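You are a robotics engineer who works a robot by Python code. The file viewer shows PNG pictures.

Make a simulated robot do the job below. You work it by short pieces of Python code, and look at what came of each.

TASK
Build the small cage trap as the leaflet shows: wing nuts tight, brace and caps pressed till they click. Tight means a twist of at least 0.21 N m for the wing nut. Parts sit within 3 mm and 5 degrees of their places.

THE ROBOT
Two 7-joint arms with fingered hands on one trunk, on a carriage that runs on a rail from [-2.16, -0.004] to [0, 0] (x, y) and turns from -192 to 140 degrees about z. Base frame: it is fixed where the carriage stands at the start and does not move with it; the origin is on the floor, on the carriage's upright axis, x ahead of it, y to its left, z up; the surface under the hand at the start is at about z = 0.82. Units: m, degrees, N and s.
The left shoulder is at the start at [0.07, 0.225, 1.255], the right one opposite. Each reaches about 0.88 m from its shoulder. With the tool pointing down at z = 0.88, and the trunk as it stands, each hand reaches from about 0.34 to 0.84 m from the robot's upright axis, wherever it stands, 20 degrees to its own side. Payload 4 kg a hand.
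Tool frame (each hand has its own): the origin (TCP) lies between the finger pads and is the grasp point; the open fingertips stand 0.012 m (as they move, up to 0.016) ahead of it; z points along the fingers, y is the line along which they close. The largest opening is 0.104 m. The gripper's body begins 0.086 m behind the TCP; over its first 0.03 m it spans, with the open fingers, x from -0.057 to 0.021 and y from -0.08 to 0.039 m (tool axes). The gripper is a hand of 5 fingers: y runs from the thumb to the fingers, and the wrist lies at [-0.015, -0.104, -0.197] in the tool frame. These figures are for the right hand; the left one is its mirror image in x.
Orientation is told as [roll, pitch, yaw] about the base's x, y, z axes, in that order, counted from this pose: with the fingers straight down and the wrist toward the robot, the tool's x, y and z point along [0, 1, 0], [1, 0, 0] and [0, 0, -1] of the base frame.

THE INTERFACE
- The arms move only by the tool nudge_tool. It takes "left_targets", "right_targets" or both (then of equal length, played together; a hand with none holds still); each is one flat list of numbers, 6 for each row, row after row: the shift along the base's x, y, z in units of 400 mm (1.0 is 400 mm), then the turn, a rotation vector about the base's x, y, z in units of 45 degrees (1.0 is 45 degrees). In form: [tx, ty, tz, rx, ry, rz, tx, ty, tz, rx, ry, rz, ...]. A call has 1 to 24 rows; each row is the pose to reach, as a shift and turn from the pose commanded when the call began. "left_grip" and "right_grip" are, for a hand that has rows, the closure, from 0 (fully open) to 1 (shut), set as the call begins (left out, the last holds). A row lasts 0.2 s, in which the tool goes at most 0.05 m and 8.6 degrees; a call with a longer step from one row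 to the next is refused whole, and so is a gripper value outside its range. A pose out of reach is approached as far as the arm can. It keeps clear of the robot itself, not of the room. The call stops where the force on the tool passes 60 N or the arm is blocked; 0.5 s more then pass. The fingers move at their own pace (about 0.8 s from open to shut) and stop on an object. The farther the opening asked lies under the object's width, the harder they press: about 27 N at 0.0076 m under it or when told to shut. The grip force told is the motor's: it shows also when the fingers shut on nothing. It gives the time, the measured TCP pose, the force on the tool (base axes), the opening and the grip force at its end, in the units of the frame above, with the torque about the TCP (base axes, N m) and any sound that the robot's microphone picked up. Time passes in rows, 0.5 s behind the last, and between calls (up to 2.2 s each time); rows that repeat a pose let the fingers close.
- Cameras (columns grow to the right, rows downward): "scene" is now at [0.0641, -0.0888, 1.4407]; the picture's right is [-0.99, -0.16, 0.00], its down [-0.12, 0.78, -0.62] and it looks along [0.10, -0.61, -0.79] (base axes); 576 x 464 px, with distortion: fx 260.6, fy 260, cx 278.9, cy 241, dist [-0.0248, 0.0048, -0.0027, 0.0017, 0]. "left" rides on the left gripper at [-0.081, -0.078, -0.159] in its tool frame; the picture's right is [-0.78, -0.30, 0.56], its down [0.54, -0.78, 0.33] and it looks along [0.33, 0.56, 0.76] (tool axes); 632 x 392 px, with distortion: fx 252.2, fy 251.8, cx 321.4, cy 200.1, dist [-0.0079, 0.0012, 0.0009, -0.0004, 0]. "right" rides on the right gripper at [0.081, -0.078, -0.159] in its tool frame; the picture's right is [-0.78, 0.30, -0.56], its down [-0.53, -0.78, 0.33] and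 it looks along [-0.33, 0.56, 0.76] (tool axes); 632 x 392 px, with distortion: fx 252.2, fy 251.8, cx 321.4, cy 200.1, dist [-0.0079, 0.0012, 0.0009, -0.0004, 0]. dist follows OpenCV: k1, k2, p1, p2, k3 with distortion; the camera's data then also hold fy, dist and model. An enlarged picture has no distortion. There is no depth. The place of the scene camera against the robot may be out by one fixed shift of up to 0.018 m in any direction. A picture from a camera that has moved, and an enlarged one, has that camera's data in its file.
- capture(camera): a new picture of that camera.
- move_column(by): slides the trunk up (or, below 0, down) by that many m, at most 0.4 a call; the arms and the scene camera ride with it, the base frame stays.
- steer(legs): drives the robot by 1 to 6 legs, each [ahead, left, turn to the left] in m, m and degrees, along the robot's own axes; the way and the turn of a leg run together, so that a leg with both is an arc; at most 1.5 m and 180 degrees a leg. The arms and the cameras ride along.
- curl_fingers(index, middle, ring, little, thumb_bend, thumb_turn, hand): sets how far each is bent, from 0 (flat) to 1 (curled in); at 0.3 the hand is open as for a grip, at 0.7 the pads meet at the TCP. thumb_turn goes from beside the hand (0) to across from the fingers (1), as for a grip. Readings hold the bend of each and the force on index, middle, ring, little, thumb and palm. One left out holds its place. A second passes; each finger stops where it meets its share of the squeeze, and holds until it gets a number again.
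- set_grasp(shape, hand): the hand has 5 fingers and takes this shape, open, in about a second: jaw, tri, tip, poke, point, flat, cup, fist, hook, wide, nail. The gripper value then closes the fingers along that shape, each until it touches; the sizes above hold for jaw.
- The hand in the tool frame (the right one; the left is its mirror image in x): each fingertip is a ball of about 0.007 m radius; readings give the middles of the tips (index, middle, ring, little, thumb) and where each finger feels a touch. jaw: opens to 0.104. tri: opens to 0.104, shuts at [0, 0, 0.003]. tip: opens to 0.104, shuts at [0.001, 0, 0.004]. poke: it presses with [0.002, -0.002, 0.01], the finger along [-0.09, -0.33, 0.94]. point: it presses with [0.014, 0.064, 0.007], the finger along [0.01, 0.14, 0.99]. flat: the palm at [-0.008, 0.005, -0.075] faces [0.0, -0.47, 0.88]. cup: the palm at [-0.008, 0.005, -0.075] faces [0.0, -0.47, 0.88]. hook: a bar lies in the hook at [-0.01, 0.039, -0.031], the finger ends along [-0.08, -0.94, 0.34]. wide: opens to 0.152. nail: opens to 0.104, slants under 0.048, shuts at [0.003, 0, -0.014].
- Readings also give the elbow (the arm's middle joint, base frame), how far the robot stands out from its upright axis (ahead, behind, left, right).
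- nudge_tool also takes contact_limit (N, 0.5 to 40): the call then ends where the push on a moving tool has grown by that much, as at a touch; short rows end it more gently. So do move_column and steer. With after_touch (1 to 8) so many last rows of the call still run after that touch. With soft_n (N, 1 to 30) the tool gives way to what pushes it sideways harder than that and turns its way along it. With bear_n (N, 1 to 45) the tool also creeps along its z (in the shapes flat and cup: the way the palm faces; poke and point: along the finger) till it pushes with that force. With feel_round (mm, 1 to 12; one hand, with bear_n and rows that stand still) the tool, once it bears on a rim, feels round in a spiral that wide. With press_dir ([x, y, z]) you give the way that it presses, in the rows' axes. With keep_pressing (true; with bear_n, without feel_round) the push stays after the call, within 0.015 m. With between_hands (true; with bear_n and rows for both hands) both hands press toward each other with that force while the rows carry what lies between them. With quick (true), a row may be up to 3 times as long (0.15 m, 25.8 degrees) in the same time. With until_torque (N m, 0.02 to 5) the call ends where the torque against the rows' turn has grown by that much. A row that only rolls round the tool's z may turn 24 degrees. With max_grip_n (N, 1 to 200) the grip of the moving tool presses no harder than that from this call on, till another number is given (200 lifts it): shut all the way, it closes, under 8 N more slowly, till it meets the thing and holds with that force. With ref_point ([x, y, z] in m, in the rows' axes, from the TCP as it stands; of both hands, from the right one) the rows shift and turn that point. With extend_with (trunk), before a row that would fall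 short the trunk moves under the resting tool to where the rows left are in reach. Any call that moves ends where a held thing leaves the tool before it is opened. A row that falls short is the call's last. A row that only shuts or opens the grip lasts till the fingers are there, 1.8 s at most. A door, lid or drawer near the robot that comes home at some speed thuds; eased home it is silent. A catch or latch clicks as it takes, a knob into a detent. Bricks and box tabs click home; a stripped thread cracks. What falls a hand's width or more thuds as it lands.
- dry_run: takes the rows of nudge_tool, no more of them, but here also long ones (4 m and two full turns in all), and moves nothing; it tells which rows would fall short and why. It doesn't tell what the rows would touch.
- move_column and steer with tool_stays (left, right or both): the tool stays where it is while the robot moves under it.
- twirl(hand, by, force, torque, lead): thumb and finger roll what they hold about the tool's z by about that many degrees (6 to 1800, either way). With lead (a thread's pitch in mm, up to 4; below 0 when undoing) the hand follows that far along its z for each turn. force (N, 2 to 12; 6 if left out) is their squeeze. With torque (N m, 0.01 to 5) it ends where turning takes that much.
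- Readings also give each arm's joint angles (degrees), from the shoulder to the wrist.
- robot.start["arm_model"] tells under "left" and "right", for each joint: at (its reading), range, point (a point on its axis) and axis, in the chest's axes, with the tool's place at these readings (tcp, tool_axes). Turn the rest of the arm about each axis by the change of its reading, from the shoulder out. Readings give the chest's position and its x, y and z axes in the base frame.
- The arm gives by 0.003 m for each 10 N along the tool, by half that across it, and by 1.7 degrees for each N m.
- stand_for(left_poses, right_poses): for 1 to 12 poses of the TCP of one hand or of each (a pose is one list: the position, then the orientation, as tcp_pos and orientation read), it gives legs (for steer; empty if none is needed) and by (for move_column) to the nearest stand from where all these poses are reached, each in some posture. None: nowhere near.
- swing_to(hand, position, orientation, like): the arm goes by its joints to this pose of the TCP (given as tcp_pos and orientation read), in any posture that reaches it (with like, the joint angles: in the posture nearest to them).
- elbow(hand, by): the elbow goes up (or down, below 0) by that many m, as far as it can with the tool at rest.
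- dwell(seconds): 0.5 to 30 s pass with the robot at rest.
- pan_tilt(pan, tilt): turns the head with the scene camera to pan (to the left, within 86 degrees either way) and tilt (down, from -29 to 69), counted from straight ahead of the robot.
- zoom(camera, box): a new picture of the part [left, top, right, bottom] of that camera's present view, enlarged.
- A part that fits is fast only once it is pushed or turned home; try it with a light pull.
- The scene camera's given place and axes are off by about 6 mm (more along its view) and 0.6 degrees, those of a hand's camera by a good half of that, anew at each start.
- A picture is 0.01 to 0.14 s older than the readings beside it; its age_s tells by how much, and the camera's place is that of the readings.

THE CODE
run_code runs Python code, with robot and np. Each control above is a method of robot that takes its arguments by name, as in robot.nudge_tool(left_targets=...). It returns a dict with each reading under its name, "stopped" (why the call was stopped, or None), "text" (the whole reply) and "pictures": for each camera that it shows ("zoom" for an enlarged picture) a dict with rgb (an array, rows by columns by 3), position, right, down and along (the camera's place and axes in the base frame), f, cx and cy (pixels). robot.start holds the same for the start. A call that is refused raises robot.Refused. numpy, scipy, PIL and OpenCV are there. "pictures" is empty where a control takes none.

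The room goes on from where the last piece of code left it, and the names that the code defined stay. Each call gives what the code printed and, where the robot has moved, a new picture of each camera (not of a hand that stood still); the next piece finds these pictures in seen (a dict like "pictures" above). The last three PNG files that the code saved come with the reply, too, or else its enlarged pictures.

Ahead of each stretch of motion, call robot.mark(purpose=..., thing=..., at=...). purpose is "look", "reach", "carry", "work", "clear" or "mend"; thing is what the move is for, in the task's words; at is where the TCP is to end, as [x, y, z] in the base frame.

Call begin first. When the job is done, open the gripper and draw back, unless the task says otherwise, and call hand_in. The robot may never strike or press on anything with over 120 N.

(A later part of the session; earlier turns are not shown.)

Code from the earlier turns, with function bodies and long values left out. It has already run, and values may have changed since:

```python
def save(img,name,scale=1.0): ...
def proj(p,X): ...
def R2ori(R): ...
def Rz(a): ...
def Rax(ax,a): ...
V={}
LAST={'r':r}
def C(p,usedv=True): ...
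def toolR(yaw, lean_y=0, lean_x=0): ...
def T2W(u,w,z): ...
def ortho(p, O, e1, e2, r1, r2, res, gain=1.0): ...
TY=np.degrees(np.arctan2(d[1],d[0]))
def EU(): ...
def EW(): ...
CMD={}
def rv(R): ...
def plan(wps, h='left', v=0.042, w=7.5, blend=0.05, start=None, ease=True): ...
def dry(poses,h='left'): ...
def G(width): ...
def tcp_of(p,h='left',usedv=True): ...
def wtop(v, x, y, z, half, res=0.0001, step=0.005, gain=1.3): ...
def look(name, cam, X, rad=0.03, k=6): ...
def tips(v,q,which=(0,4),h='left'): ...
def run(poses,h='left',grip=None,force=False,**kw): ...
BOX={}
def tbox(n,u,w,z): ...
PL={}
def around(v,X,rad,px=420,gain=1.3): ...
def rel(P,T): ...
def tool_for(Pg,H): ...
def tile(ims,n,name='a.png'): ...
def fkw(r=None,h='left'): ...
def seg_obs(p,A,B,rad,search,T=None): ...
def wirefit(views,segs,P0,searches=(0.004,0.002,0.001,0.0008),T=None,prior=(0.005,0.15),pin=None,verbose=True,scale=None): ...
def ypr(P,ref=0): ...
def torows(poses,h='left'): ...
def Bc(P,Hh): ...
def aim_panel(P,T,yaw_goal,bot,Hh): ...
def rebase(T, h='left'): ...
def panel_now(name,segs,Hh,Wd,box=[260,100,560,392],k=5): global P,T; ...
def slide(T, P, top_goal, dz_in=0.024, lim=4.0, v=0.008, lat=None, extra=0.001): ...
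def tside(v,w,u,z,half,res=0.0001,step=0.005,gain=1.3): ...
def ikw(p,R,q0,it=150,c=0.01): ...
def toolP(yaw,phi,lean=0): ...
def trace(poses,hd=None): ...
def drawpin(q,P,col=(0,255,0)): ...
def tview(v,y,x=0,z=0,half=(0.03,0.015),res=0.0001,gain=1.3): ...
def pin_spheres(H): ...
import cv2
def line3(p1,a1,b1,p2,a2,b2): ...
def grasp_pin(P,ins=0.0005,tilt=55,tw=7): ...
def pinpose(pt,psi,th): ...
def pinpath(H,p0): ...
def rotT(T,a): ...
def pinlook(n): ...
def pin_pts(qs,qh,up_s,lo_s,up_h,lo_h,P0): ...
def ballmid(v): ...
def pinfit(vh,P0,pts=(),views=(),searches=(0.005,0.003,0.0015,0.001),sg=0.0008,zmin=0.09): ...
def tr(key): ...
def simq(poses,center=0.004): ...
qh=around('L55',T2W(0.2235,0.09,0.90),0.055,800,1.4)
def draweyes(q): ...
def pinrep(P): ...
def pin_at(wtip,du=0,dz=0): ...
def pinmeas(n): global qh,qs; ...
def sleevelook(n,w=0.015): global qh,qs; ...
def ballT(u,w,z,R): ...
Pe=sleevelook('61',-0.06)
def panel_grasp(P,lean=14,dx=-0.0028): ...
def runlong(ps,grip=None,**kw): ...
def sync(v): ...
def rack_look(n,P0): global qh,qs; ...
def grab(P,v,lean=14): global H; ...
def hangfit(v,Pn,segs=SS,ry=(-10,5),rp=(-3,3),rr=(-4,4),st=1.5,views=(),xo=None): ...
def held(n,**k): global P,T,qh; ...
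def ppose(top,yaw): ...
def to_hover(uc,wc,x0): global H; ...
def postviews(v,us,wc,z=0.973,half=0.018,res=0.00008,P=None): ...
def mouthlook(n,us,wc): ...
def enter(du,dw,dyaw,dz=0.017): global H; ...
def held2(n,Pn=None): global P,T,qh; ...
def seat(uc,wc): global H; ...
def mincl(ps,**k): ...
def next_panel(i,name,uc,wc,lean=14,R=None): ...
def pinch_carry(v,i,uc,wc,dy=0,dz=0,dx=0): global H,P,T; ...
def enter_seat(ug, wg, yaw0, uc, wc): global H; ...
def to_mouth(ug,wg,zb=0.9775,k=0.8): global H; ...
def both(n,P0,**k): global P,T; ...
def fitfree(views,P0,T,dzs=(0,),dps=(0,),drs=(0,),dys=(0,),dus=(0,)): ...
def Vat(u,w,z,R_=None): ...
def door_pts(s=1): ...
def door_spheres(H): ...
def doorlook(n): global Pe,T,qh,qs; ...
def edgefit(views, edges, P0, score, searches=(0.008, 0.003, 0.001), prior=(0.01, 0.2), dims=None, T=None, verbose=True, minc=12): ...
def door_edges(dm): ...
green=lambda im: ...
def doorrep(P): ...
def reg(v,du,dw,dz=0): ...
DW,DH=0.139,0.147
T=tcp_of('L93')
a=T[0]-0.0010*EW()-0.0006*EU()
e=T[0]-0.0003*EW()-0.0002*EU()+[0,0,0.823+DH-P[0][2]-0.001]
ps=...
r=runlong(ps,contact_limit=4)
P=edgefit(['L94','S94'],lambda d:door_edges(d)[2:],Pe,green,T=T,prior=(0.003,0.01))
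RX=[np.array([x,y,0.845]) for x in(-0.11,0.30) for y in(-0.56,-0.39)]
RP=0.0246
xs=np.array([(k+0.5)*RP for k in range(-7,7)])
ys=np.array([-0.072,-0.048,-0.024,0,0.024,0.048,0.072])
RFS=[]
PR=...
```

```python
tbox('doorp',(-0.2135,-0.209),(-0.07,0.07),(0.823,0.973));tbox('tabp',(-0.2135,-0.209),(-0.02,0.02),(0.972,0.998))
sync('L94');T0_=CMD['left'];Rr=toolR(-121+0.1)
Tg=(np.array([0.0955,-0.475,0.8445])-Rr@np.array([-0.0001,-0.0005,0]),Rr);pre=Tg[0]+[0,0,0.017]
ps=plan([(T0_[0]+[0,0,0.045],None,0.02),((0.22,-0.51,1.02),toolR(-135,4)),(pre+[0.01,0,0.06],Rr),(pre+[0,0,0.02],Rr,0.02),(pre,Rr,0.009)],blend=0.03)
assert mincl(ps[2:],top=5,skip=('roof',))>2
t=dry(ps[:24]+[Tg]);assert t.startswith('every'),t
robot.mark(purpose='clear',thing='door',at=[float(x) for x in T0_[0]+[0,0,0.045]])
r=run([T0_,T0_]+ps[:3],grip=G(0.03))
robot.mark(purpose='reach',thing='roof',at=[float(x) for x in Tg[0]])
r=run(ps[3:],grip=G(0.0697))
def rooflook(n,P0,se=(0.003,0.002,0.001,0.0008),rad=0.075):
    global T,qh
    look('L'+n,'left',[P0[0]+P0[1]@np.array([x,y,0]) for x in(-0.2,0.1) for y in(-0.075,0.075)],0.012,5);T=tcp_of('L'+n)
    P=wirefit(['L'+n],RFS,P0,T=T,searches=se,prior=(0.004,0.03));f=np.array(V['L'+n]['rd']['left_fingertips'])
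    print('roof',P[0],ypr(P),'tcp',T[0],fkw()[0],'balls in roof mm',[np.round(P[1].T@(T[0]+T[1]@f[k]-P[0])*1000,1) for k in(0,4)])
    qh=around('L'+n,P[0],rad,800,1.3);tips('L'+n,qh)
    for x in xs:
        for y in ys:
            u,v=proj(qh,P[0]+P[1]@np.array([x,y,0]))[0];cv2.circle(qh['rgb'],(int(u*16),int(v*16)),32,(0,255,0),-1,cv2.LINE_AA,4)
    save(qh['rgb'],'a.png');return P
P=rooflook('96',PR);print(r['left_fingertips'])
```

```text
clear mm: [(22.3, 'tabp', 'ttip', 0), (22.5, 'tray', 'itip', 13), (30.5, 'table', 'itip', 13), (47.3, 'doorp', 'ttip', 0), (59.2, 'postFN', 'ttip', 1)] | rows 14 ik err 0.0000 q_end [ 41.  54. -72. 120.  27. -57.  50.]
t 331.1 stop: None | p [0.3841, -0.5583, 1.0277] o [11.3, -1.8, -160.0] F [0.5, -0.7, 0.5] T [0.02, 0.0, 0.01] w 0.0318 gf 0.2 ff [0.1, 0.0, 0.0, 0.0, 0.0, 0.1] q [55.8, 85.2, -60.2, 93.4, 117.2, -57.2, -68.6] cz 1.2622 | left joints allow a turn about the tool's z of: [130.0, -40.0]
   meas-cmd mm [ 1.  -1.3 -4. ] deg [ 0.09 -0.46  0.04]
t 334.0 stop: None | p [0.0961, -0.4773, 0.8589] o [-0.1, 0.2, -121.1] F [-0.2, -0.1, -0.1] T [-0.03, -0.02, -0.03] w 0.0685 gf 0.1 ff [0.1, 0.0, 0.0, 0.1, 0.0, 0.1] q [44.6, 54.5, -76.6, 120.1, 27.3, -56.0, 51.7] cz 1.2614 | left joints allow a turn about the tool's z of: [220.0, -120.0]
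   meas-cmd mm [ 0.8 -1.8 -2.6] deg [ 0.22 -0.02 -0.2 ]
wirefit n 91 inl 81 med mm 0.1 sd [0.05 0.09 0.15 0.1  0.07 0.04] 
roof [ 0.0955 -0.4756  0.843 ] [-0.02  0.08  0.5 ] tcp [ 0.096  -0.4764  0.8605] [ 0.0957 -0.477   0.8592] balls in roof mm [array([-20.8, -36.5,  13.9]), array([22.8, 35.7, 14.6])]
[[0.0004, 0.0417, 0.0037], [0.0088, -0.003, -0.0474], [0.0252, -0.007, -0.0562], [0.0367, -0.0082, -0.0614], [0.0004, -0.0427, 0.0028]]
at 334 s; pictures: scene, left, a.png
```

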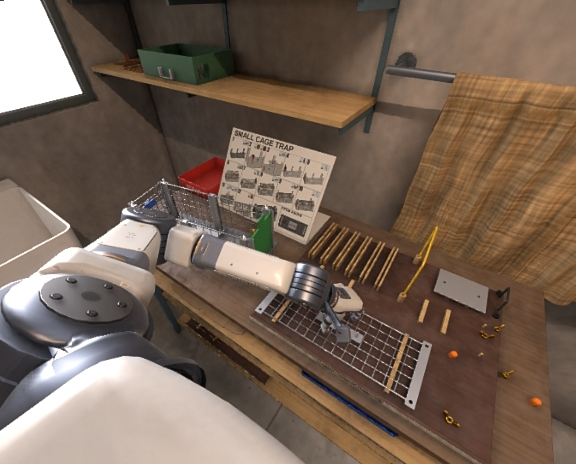

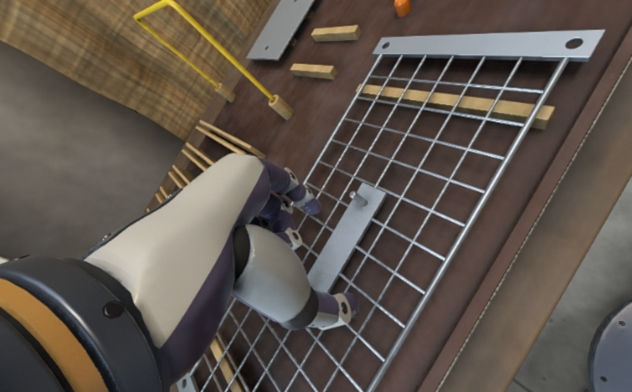

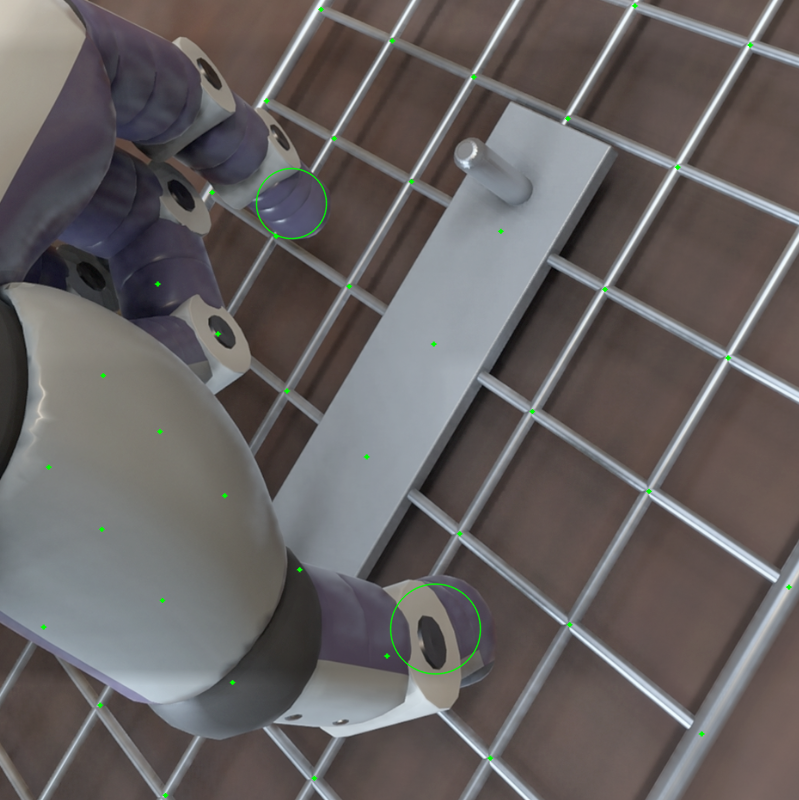

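```python
CMD['left']=(T[0],CMD['left'][1])
e=T[0]+[-0.0008,0.0001,-0.0167]
r=run(plan([(e+[0,0,0.008],None,0.005),(e,None,0.004)],blend=0.002,ease=False),contact_limit=4)
P=rooflook('97',P)
```

```text
t 335.2 stop: None | p [0.093, -0.4771, 0.8413] o [-0.1, 0.2, -121.1] F [1.5, 0.7, 0.2] T [-0.01, 0.01, -0.03] w 0.0689 gf 0.0 ff [0.0, 0.0, 0.0, 0.1, 0.6, 0.0] q [42.8, 53.1, -77.1, 117.7, 25.0, -54.4, 52.2] cz 1.2614 | left joints allow a turn about the tool's z of: [220.0, -80.0]
   meas-cmd mm [-2.2 -0.8 -2.5] deg [ 0.22 -0.02 -0.2 ]
wirefit n 85 inl 73 med mm 0.11 sd [0.06 0.09 0.13 0.09 0.07 0.04] 
roof [ 0.0956 -0.4753  0.8427] [0.09 0.05 0.22] tcp [ 0.0932 -0.4762  0.8418] [ 0.0929 -0.4768  0.8402] balls in roof mm [array([-23.6, -36.8,  -4.7]), array([20.1, 35.4, -3.7])]
at 335 s; pictures: scene, left, a.png
```

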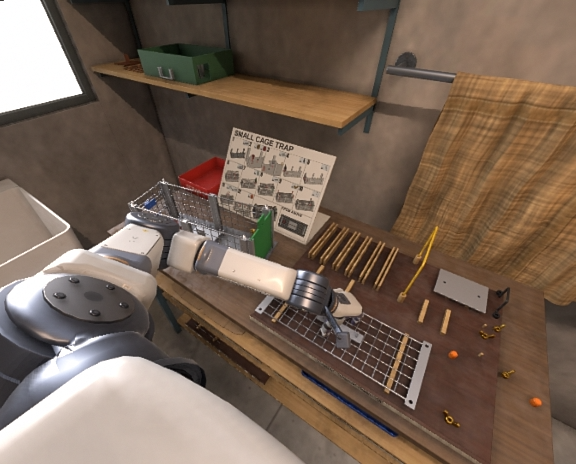

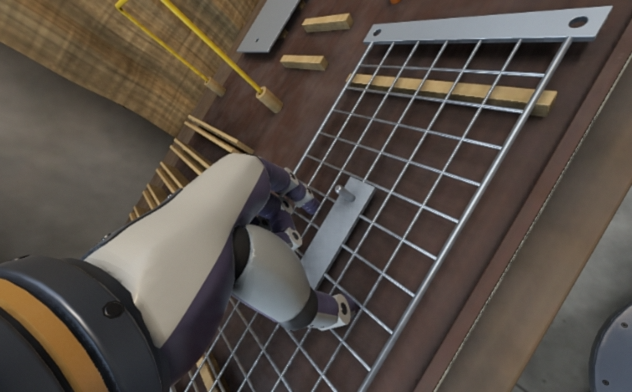

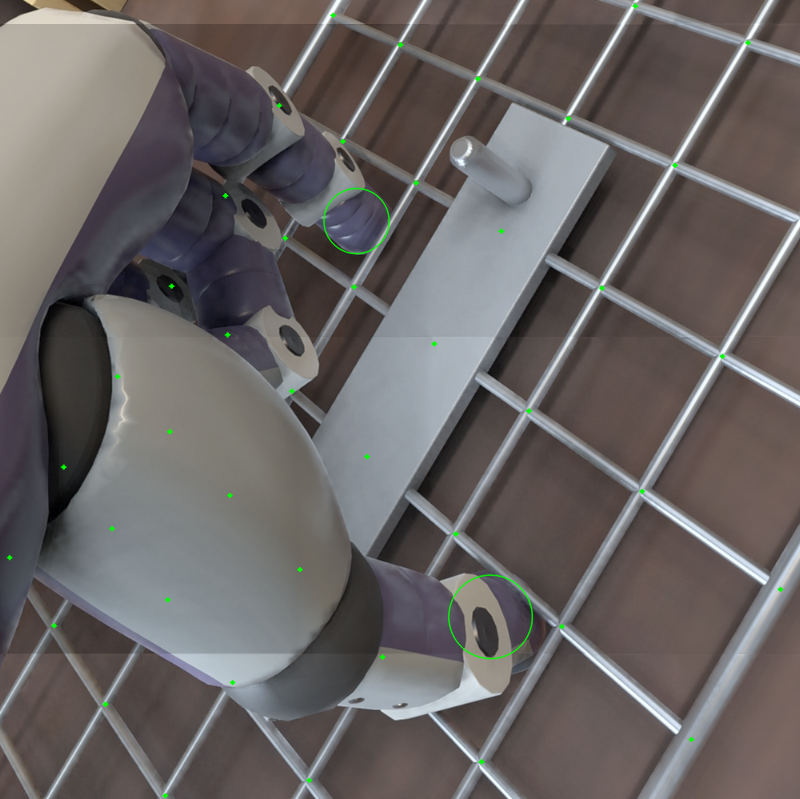

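```python
CMD['left']=(T[0],CMD['left'][1]);Tc=(T[0]+[0.0015,0.0005,0.0015],CMD['left'][1])
r=run([Tc]*5,grip=1,max_grip_n=12);print(r['left_fingertips'])
P=rooflook('98',P)
```

```text
t 337.4 stop: None | p [0.0946, -0.4761, 0.8433] o [-0.1, 0.3, -121.1] F [0.6, 0.1, 0.5] T [0.03, -0.04, 0.0] w 0.0479 gf 11.6 ff [13.2, 0.1, 0.0, 0.0, 13.2, 0.0] q [43.0, 53.4, -77.0, 118.0, 25.5, -54.5, 52.0] cz 1.2614 | left joints allow a turn about the tool's z of: [220.0, -120.0]
   meas-cmd mm [-0.1 -0.4  0. ] deg [ 0.31 -0.07 -0.2 ]
[[-0.0003, 0.0282, 0.0035], [0.0093, -0.0035, -0.0578], [0.0249, -0.0062, -0.0646], [0.0373, -0.0062, -0.0695], [-0.0002, -0.0347, 0.0028]]
wirefit n 77 inl 28 med mm 0.42 sd [0.1  0.14 0.27 0.15 0.14 0.07] 
roof [ 0.0951 -0.4752  0.8429] [ 0.47 -0.81  3.1 ] tcp [ 0.0949 -0.4764  0.8438] [ 0.094  -0.4767  0.8424] balls in roof mm [array([-15.2, -25.2,  -1.1]), array([17.8, 28.3, -3.5])]
at 337 s; pictures: scene, left, a.png
```

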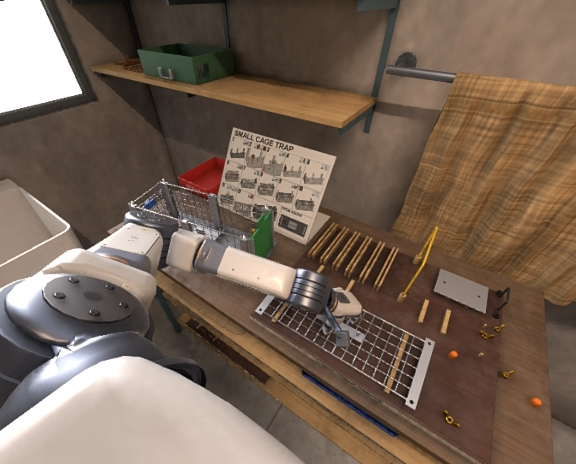

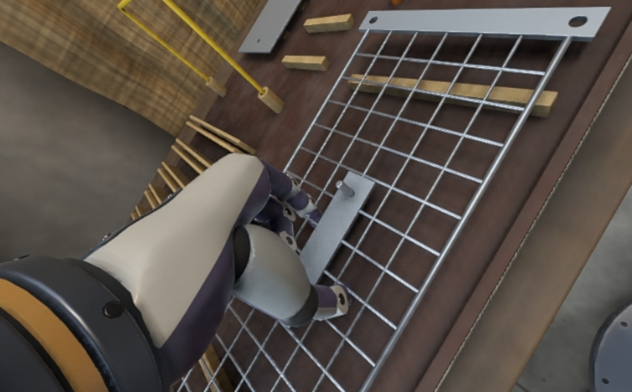

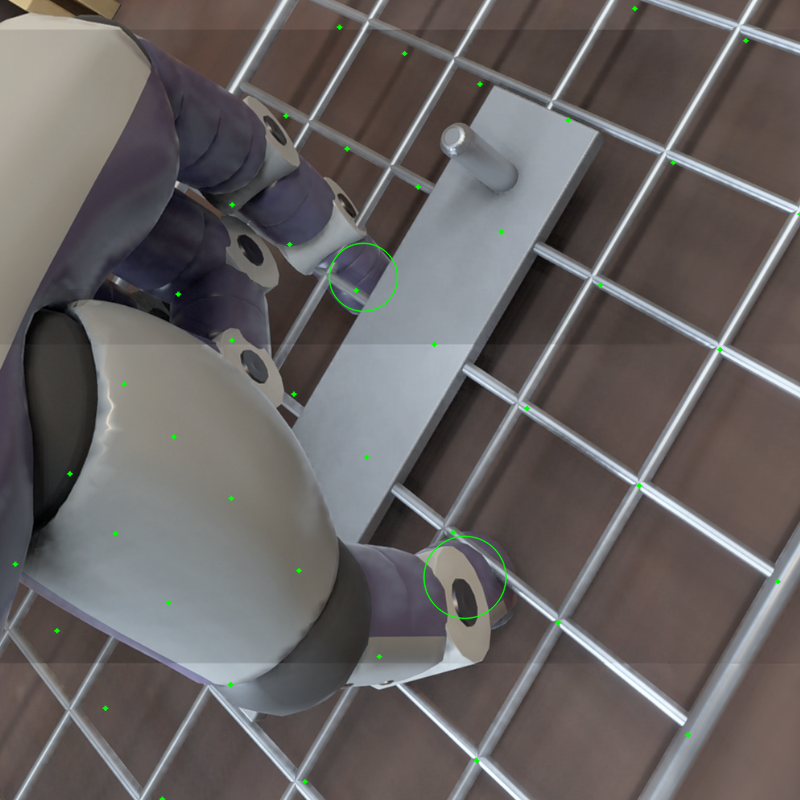

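```python
def gridfit(views,segs,P0,T,cands,top=5,prior=(0.004,0.06)):
    ps_=[C(v) for v in views];out=[]
    def score(Pf,se,st):
        s=0
        for p in ps_:
            for a,b_,rad in segs[::st]:
                ob=seg_obs(p,Pf[0]+Pf[1]@a,Pf[0]+Pf[1]@b_,rad,se,None)
                if ob:s+=min(max(ob[2],0),0.25)
        return s
    for Pf in cands:out.append((score(Pf,0.0012,3),len(out),Pf))
    out.sort(reverse=True);best=None
    for _,_,Pf in out[:top]:
        try:Pf=wirefit(views,segs,Pf,T=T,searches=(0.003,0.002,0.001,0.0008),prior=prior,verbose=False)
        except Exception:continue
        s=score(Pf,0.0003,1)
        if best is None or s>best[0]:best=(s,Pf)
    return wirefit(views,segs,best[1],T=T,searches=(0.001,0.0008),prior=prior)
c=[(PR[0]+[0,0,dz],Rax([1,0,0],rx)@Rax([0,1,0],ry)@PR[1]) for dz in(0.002,0.004,0.006,0.008) for rx in(-1,-2.5,-4,-5.5) for ry in(-1,0,1,2)]
P=gridfit(['L98'],RFS,PR,T,c)
P=rooflook('98',P,se=(0.001,0.0008))
print([np.round(P[0]+P[1]@np.array([x,y,0]),4) for x in(-0.146,0.146) for y in(-0.072,0.072)])
```

```text
wirefit n 84 inl 82 med mm 0.1 sd [0.05 0.08 0.14 0.09 0.07 0.04] 
wirefit n 84 inl 80 med mm 0.1 sd [0.05 0.08 0.14 0.09 0.07 0.04] 
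roof [ 0.0948 -0.4754  0.8491] [ 0.31  0.08 -5.01] tcp [ 0.0949 -0.4764  0.8438] [ 0.094  -0.4767  0.8424] balls in roof mm [array([-14.8, -24. , -11.1]), array([18.1, 29.3, -5.4])]
[array([-0.0508, -0.548 ,  0.8556]), array([-0.0516, -0.4045,  0.843 ]), array([ 0.2412, -0.5464,  0.8552]), array([ 0.2404, -0.4029,  0.8426])]
at 337 s; pictures: a.png
```

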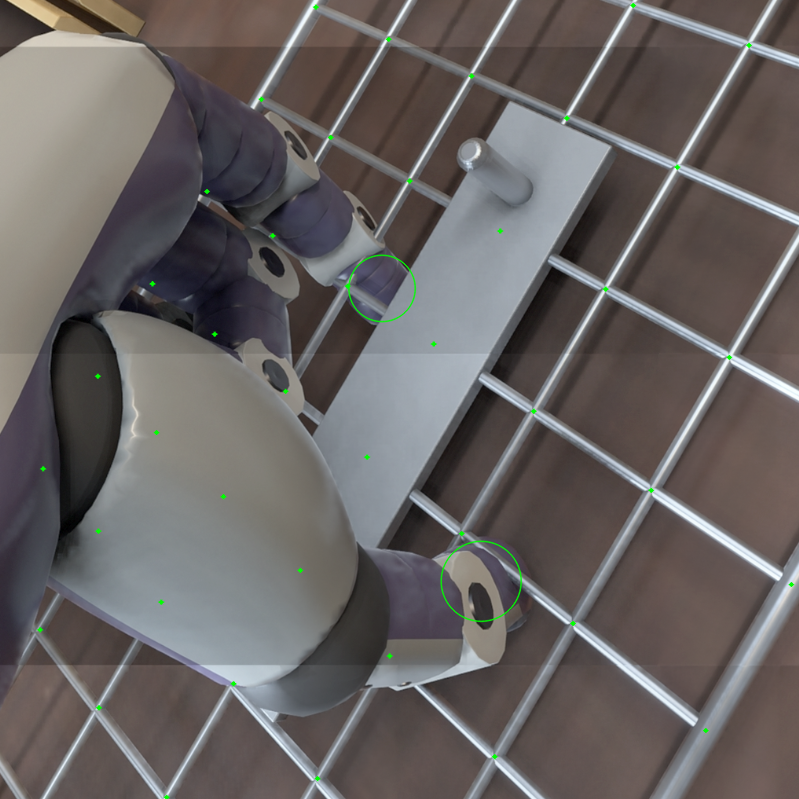

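```python
CMD['left']=(T[0],CMD['left'][1]);H=rel(P,T);BOX.pop('roof',None)
robot.mark(purpose='carry',thing='roof',at=[float(x) for x in T2W(0,0,0.972)])
ps=plan([(*tool_for((P[0]+[0,0,0.016],Rz(0.3)),H),0.005)],w=1.5)
r=run(ps);print(r['left_fingertips'])
def roofheld(n,wide=True):
    global T,P
    Pe=(CMD['left'][0]+CMD['left'][1]@H[0],CMD['left'][1]@H[1])
    look('L'+n,'left',[Pe[0]+Pe[1]@np.array([x,y,0]) for x in(-0.205,0.1) for y in(-0.085,0.085)],0.02,5);T=tcp_of('L'+n);Pe=(T[0]+T[1]@H[0],T[1]@H[1])
    c=[(Pe[0]+[0,0,dz],Pe[1]@Rax([1,0,0],rx)@Rax([0,1,0],ry)) for dz in((-0.002,0,0.002) if wide else (0,)) for rx in((-3,-1.5,0,1.5,3) if wide else(-1,0,1)) for ry in((-3,-2,-1,0,1,2,3) if wide else(-1,0,1))]
    P=gridfit(['L'+n],RFS,Pe,T,c);P=rooflook(n,P,se=(0.001,0.0008));print('in tool',rel(P,T)[0],'turned deg',np.degrees(rv(P[1]@Pe[1].T)))
roofheld('99')
```

```text
t 339.3 stop: None | p [0.0958, -0.475, 0.8583] o [-2.6, 4.6, -121.2] F [0.6, 0.6, -3.8] T [-0.04, 0.0, 0.01] w 0.0473 gf 12.1 ff [13.5, 0.1, 0.0, 0.0, 14.3, 0.0] q [46.6, 53.8, -76.4, 117.9, 35.7, -56.9, 48.3] cz 1.2614 | left joints allow a turn about the tool's z of: [210.0, -120.0]
   meas-cmd mm [ 0.9  1.  -1.5] deg [ 0.04 -0.02  0.04]
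[[-0.0004, 0.0276, 0.0038], [0.0089, -0.002, -0.0574], [0.0244, -0.0041, -0.0657], [0.0378, -0.0056, -0.0703], [-0.0002, -0.0347, 0.0028]]
wirefit n 85 inl 82 med mm 0.1 sd [0.06 0.07 0.11 0.09 0.07 0.04] 
wirefit n 85 inl 83 med mm 0.1 sd [0.06 0.07 0.12 0.09 0.07 0.04] 
roof [ 0.0968 -0.4739  0.8645] [-0.05  2.4   0.41] tcp [ 0.0969 -0.4743  0.8592] [ 0.096  -0.4755  0.8578] balls in roof mm [array([-13.9, -23.5, -11.8]), array([18.1, 29.5, -4.8])]
in tool [-0.0006 -0.0007 -0.0053] turned deg [ 0.3876  2.4131 -0.3881]
at 339 s; pictures: scene, left, a.png
```

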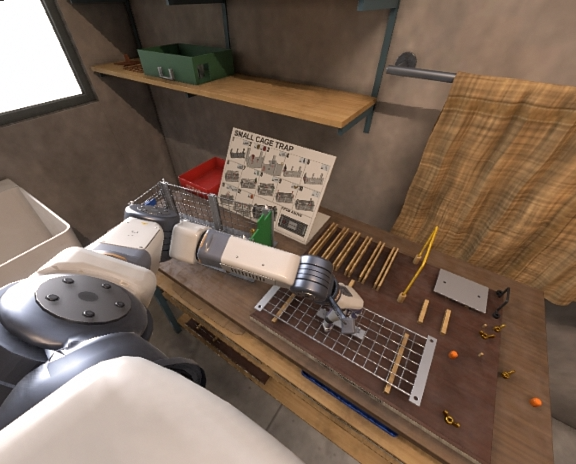

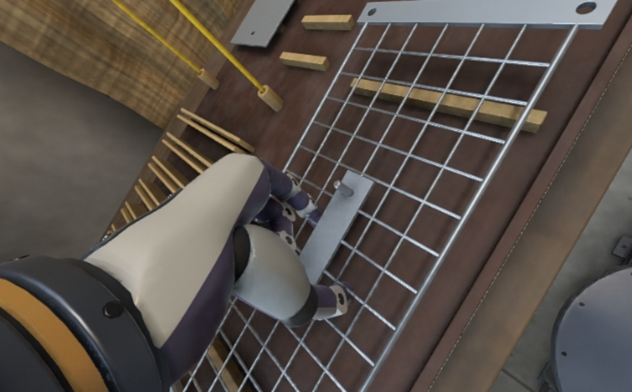

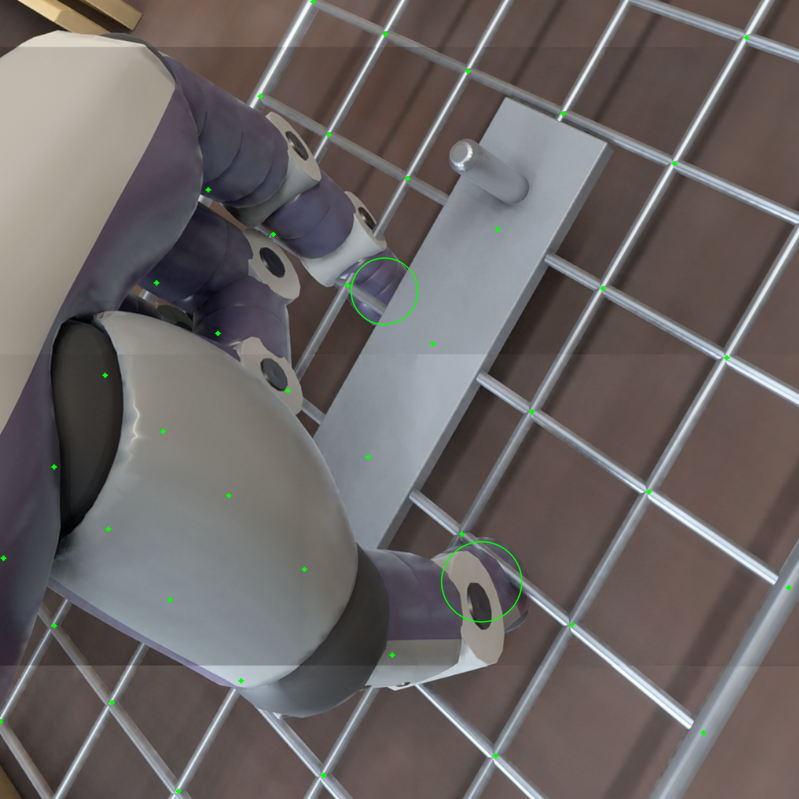

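```python
import inspect
Pold=P
H=rel(P,T)
roofheld('100')
print(rel(P,T))
print(LAST['r']['text'])
c=robot.capture(camera='scene')['pictures']['scene'];save(cv2.resize(c['rgb'],None,fx=2,fy=2,interpolation=cv2.INTER_CUBIC),'b.png')
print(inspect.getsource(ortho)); print(PL['lf'])
```

```text
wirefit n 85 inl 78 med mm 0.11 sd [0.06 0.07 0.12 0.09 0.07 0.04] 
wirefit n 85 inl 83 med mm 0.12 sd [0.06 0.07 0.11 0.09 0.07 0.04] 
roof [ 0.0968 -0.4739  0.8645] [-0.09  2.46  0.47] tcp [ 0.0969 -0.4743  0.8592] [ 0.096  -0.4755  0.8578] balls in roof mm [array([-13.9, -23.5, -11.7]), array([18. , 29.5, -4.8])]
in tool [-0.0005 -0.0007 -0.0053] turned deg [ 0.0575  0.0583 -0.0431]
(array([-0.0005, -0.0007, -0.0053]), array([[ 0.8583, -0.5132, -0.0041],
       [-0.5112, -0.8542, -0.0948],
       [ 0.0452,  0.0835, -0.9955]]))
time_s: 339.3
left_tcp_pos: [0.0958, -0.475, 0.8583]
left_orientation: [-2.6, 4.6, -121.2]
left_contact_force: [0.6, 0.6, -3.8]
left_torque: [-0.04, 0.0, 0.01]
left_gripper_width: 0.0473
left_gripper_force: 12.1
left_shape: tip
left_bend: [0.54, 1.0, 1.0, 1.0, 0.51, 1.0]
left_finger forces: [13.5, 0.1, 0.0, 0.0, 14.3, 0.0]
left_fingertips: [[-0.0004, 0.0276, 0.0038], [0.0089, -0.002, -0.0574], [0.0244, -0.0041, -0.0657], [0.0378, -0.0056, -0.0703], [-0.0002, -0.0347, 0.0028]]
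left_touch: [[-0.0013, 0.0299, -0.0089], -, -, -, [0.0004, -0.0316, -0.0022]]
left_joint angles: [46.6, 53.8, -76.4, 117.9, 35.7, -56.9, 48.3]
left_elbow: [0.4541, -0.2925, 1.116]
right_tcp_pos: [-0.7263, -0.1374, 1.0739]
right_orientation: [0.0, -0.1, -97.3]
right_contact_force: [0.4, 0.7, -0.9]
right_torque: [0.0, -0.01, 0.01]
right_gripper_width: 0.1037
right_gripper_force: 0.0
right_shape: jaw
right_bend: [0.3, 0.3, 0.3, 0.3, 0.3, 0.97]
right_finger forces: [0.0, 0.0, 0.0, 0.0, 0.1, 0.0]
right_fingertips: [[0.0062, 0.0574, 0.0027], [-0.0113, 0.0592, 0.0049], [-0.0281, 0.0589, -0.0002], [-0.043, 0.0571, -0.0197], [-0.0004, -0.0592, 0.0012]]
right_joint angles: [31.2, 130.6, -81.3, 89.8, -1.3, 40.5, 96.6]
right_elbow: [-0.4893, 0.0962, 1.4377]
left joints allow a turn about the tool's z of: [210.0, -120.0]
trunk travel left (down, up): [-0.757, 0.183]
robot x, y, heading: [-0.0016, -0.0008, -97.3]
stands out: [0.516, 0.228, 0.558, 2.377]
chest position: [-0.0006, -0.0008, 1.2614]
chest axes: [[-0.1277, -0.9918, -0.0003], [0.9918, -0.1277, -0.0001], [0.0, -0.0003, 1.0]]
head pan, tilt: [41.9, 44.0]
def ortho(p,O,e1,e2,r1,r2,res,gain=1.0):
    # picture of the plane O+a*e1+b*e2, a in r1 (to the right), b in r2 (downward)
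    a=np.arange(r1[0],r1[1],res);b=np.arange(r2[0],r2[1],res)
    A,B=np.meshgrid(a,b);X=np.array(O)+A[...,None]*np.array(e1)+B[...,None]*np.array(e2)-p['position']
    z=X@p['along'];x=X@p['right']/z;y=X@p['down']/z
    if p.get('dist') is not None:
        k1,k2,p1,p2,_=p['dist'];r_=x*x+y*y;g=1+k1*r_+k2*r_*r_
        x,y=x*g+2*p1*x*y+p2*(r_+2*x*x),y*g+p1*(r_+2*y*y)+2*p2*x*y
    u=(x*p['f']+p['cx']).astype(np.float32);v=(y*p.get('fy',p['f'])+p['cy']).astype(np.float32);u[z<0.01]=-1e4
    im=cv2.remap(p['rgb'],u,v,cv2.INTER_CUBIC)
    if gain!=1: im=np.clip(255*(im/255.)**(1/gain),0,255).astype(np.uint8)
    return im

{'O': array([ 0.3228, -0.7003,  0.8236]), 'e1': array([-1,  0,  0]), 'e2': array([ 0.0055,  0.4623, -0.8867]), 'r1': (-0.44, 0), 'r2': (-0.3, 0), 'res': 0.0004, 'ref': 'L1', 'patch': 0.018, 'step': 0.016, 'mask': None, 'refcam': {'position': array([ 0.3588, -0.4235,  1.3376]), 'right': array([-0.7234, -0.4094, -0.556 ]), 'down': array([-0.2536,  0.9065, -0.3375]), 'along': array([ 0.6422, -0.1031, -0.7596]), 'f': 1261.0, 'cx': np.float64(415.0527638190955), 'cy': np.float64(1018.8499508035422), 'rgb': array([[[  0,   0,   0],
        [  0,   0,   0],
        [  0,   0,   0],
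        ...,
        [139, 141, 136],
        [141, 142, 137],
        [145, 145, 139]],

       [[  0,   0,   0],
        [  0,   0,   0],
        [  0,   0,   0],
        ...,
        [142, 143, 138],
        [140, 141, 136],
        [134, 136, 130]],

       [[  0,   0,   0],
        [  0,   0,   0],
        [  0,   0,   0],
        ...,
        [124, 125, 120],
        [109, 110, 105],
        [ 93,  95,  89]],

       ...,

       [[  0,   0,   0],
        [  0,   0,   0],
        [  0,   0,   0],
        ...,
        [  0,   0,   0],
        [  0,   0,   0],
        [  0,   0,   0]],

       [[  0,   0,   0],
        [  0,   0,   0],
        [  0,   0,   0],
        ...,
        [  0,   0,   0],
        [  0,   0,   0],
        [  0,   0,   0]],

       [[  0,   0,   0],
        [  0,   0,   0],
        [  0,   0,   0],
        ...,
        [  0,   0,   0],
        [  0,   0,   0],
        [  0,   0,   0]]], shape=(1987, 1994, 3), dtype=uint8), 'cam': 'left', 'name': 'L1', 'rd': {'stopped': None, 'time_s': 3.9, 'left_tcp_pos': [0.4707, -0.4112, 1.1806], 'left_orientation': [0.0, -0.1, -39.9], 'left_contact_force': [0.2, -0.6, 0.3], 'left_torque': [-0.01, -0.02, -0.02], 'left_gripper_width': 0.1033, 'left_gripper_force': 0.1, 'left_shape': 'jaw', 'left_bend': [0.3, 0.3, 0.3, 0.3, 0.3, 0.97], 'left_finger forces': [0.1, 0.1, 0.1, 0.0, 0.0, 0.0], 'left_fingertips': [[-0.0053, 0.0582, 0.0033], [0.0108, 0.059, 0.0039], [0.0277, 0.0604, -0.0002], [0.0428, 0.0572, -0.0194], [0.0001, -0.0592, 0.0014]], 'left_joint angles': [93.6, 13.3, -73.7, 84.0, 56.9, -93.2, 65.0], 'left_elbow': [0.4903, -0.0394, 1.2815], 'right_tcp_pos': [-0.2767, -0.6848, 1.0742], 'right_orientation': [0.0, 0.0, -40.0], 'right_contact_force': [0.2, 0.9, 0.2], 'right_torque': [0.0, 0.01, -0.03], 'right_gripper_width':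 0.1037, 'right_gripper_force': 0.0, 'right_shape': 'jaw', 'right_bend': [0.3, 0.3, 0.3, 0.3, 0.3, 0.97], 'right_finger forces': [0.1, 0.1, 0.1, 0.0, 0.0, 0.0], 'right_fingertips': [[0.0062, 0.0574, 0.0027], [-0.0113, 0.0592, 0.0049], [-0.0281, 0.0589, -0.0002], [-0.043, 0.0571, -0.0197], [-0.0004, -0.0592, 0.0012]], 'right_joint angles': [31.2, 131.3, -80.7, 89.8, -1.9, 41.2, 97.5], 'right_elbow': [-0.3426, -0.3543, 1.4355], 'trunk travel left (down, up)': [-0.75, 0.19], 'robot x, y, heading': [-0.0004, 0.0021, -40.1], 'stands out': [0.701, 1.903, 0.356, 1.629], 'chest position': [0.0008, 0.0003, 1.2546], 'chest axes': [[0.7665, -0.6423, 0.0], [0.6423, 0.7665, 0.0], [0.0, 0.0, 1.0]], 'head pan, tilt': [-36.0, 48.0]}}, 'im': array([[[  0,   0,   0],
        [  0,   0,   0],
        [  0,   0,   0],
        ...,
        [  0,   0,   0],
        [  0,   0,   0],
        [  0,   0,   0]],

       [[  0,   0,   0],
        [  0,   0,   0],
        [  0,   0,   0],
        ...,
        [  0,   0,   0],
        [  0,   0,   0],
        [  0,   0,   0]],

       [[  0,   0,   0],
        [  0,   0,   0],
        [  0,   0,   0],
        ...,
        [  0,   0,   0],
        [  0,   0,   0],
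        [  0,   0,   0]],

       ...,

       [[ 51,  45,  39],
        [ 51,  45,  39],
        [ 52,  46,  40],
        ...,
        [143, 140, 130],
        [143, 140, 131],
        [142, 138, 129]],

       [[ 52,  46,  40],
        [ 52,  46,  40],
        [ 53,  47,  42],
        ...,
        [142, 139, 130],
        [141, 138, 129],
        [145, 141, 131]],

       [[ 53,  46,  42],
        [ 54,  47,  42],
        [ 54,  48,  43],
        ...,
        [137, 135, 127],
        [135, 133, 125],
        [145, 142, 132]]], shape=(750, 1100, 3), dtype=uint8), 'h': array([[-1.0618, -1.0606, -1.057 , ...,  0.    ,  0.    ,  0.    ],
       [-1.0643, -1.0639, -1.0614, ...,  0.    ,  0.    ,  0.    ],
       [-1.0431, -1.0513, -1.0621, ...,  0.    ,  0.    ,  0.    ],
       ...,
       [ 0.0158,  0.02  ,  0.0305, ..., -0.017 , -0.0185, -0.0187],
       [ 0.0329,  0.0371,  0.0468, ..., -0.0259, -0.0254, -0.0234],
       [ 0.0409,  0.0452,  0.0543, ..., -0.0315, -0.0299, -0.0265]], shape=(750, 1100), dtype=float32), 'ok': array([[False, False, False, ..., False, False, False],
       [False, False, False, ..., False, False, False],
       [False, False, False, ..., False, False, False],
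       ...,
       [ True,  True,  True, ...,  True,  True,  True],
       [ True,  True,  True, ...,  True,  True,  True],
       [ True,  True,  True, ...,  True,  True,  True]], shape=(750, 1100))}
at 339 s; pictures: a.png, b.png
```

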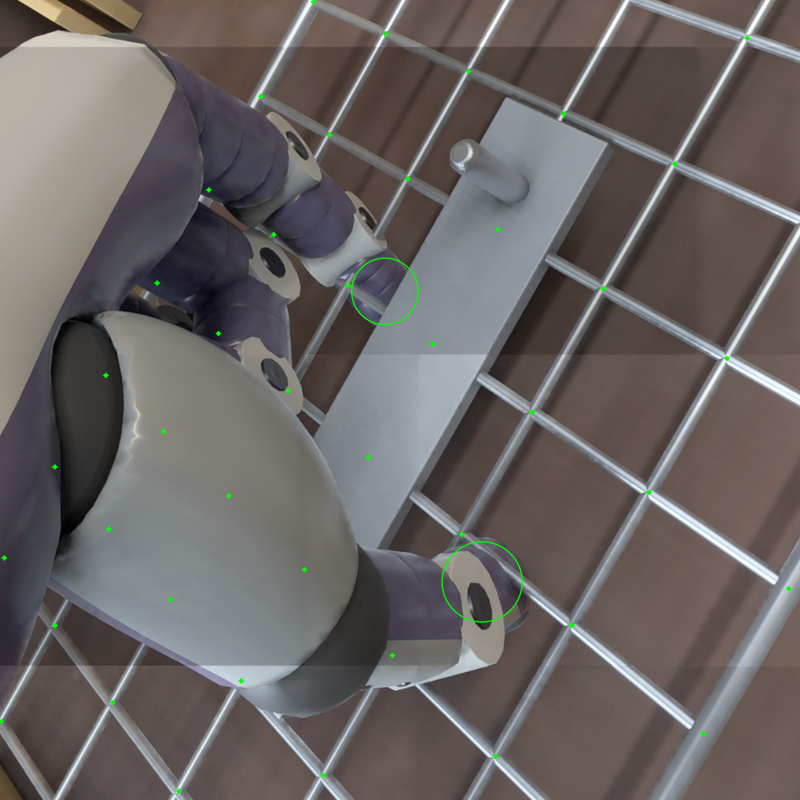

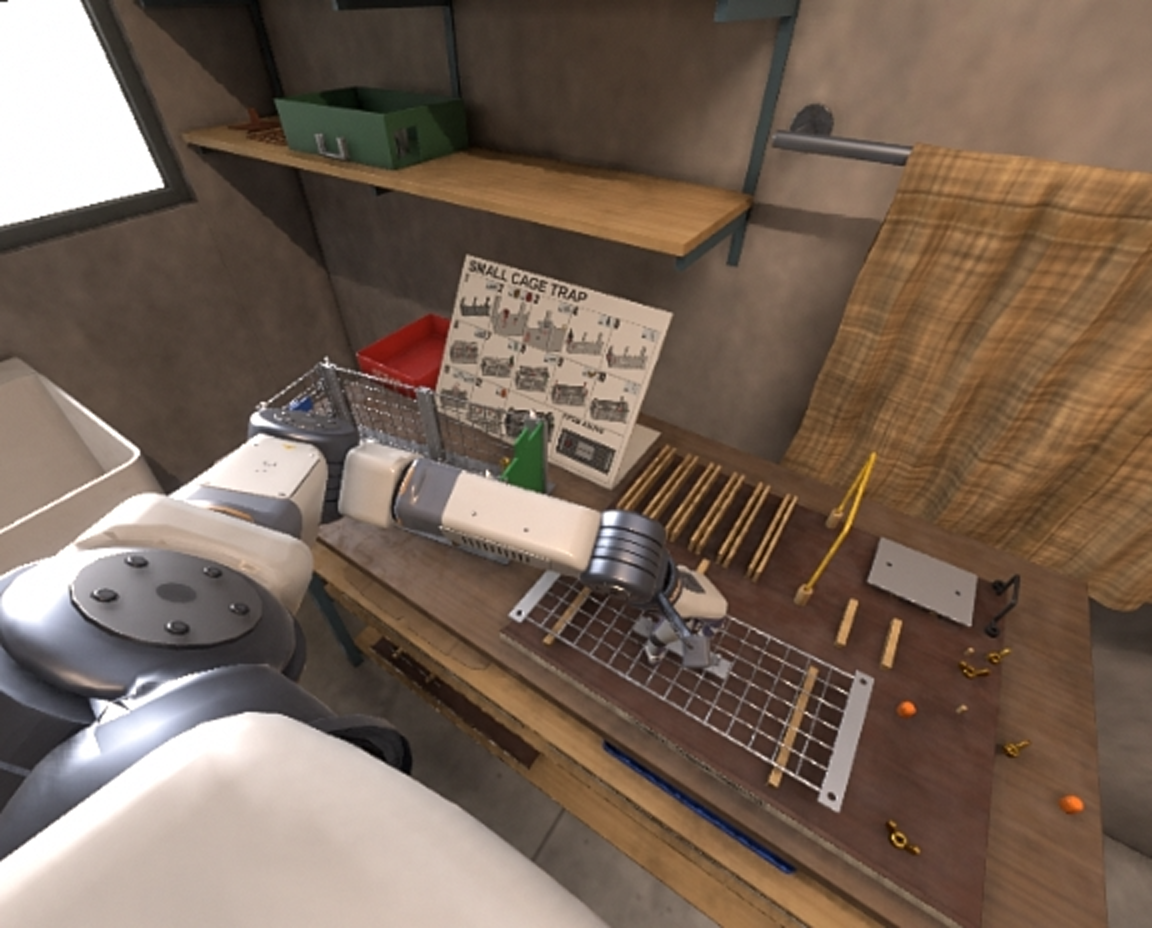

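```python
H=rel(P,T)
pl=PL['lf']
im=ortho(C('L1'),pl['O'],pl['e1'],pl['e2'],(-0.44,0),(-0.3,0),0.0003,1.1);save(im,'a.png')
print(list(V.keys()))
```

```text
['S0', 'R0', 'L0', 'S0b', 'S1', 'L1', 'R1', 'S2', 'L2', 'R2', 'L3', 'S3', 'L3b', 'S3b', 'L4', 'L5', 'L6', 'L7', 'L8', 'S4', 'L9', 'L10', 'L11', 'L12', 'L13', 'L14', 'L15', 'L15m', 'L16', 'L17', 'L18', 'L19', 'L20', 'L21', 'L22', 'L23', 'S5', 'L23b', 'S24', 'L24', 'S25', 'L25', 'S26', 'L26', 'S27', 'L27', 'L28', 'S29', 'L29', 'L30', 'L31', 'L32', 'L33', 'L34', 'L35', 'S36', 'S37', 'L37', 'S38', 'L38', 'L39', 'L39m', 'L40', 'L40b', 'S41', 'L41', 'S42', 'L42', 'S43', 'L43', 'S44', 'L44', 'S45', 'L45', 'S46', 'L46', 'S47', 'L47', 'S48', 'L48', 'L48m', 'S49', 'L49', 'S50', 'L50', 'L51', 'S51', 'S51t', 'S52', 'L52', 'S52t', 'S52b', 'S53t', 'S53b', 'L53', 'S54', 'L54', 'S55', 'L55', 'S55w', 'L55w', 'S56', 'L56', 'S57', 'L57', 'S58', 'L58', 'S59', 'L59', 'S60', 'L60', 'S61', 'L61', 'S62', 'L63', 'S63', 'L64', 'S64', 'L65', 'L66', 'L66w', 'L67', 'L67w', 'L68', 'L68w', 'L69', 'L70', 'L71', 'S71', 'L72', 'L72w', 'L73', 'L73w', 'L74', 'L75', 'S75', 'S75t', 'L76', 'L76w', 'L77', 'L77w', 'L78', 'L79', 'S79', 'L80', 'L80w', 'L81', 'L81w', 'L82', 'L82d', 'S83', 'L83', 'S84', 'L84', 'S85', 'L85', 'S86', 'L86', 'S87', 'L87', 'S88', 'L88', 'S89', 'L89', 'L90', 'S90', 'L91', 'S91', 'L92', 'S92', 'L93', 'S93', 'L94', 'S94', 'L95', 'S95', 'L96', 'L97', 'L98', 'L99', 'L100']
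at 339 s; pictures: a.png
```

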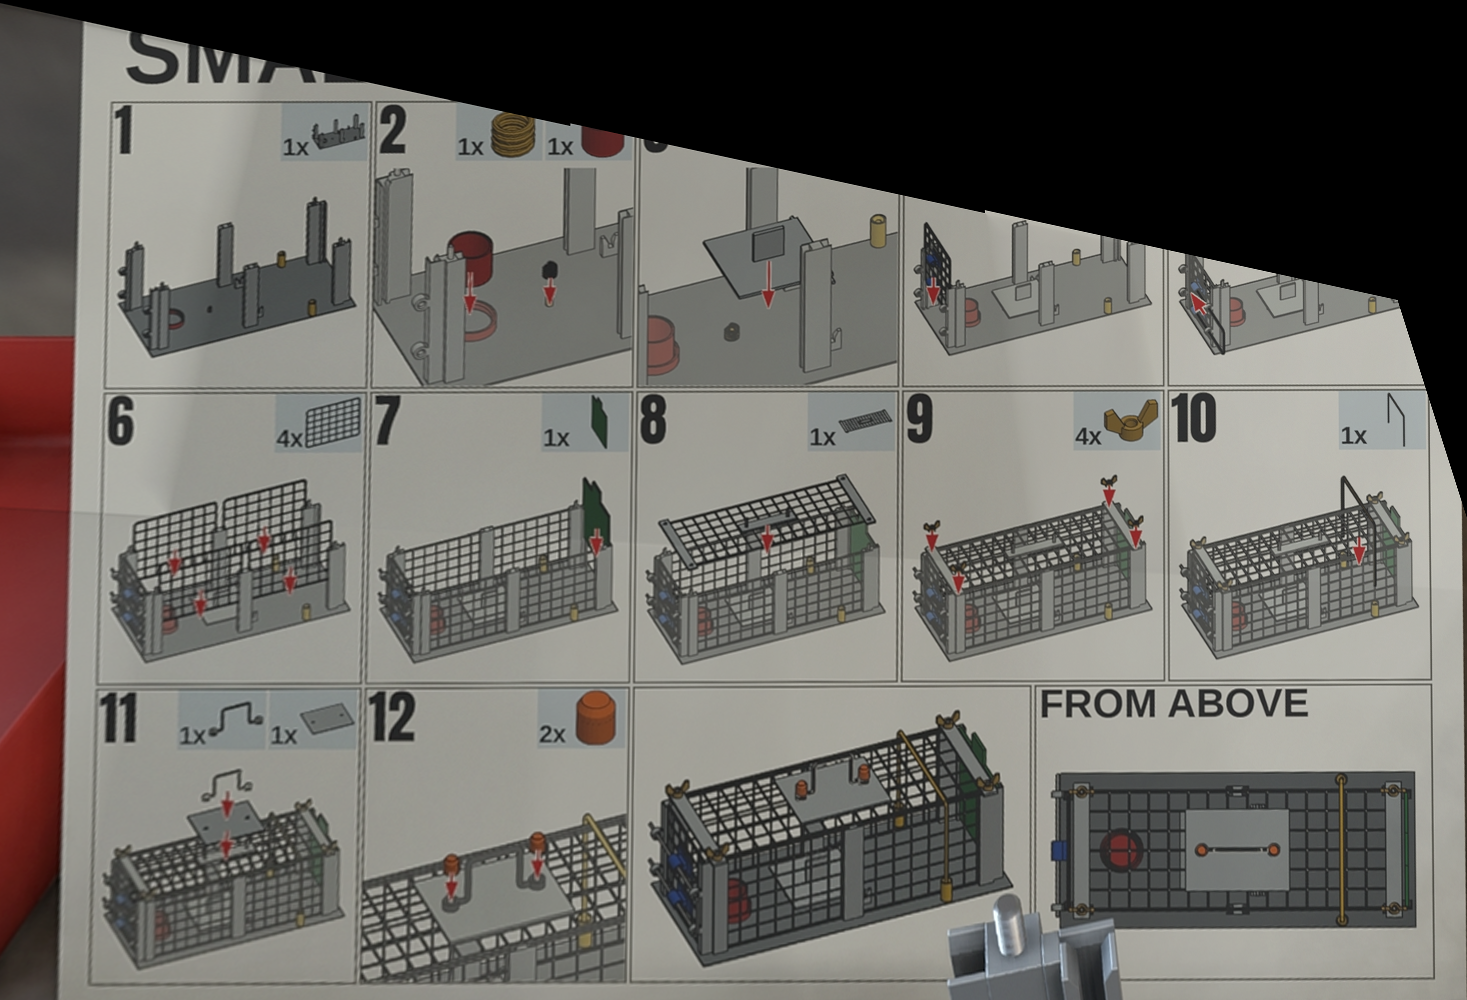

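```python
H=rel(P,T)
def roofsph(H):
    pts=[[x,y,0] for x in np.linspace(-0.205,0.205,28) for y in(-0.072,-0.036,0,0.036,0.072)]+[[x,y,0] for x in(-0.205,-0.185,0.185,0.205) for y in(-0.0825,0.0825)]
    pts=np.array(pts)@H[1].T+H[0]
    return np.c_[pts,np.full(len(pts),0.003)]
RS=roofsph(H)
off=CMD['left'][0]-T[0];print('cmd-T',off,np.degrees(rv(CMD['left'][1]@T[1].T)))
Pg=(T2W(0,0,1.012),Rz(TY))
tg=tool_for(Pg,H)
w1=tool_for((np.array([0.125,-0.485,1.03]),Rz(3)),H)
w2=tool_for((T2W(-0.04,0,1.03),Rz(TY)),H)
ps=plan([(w1[0],w1[1],0.03),(w2[0],w2[1],0.04),(tg[0],tg[1],0.02)],blend=0.06)
mincl(ps,extra=RS,skip=('tray','table'),top=6);print(dry(ps));print(simq(ps)[::3]);print(R2ori(tg[1]))
```

```text
cmd-T [-0.002  -0.0017  0.0006] [-0.017   0.0141 -0.0333]
clear mm: [(11.6, 'tabp', 'part', 19), (19.0, 'studRF', 'part', 19), (19.0, 'studRN', 'part', 19), (19.3, 'studFF', 'part', 19), (19.3, 'studFN', 'part', 19), (35.0, 'postFF', 'part', 19)] | rows 20 ik err 0.0000 q_end [ 57.  93. -69.  71. 116. -55. -42.]
every row is in reach
left fingertips at the last pose, as now bent (base frame): [[0.6, -0.546, 1.001], [0.616, -0.528, 1.065], [0.632, -0.532, 1.073], [0.643, -0.535, 1.077], [0.62, -0.488, 1.007]]
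[[ 48.  55. -75. 120.  38. -59.  48.   0.]
 [ 56.  59. -71. 126.  48. -68.  47.   0.]
 [ 63.  69. -65. 128.  62. -70.  40.   0.]
 [ 60.  86. -64. 122.  75. -57.  21.   0.]
 [ 58.  95. -65. 108.  91. -51.  -2.   0.]
 [ 58.  96. -66.  88. 106. -52. -25.   0.]
 [ 58.  93. -68.  73. 115. -55. -40.   0.]]
[  -0.2348    5.4405 -109.0169]
at 339 s; pictures: scene
```

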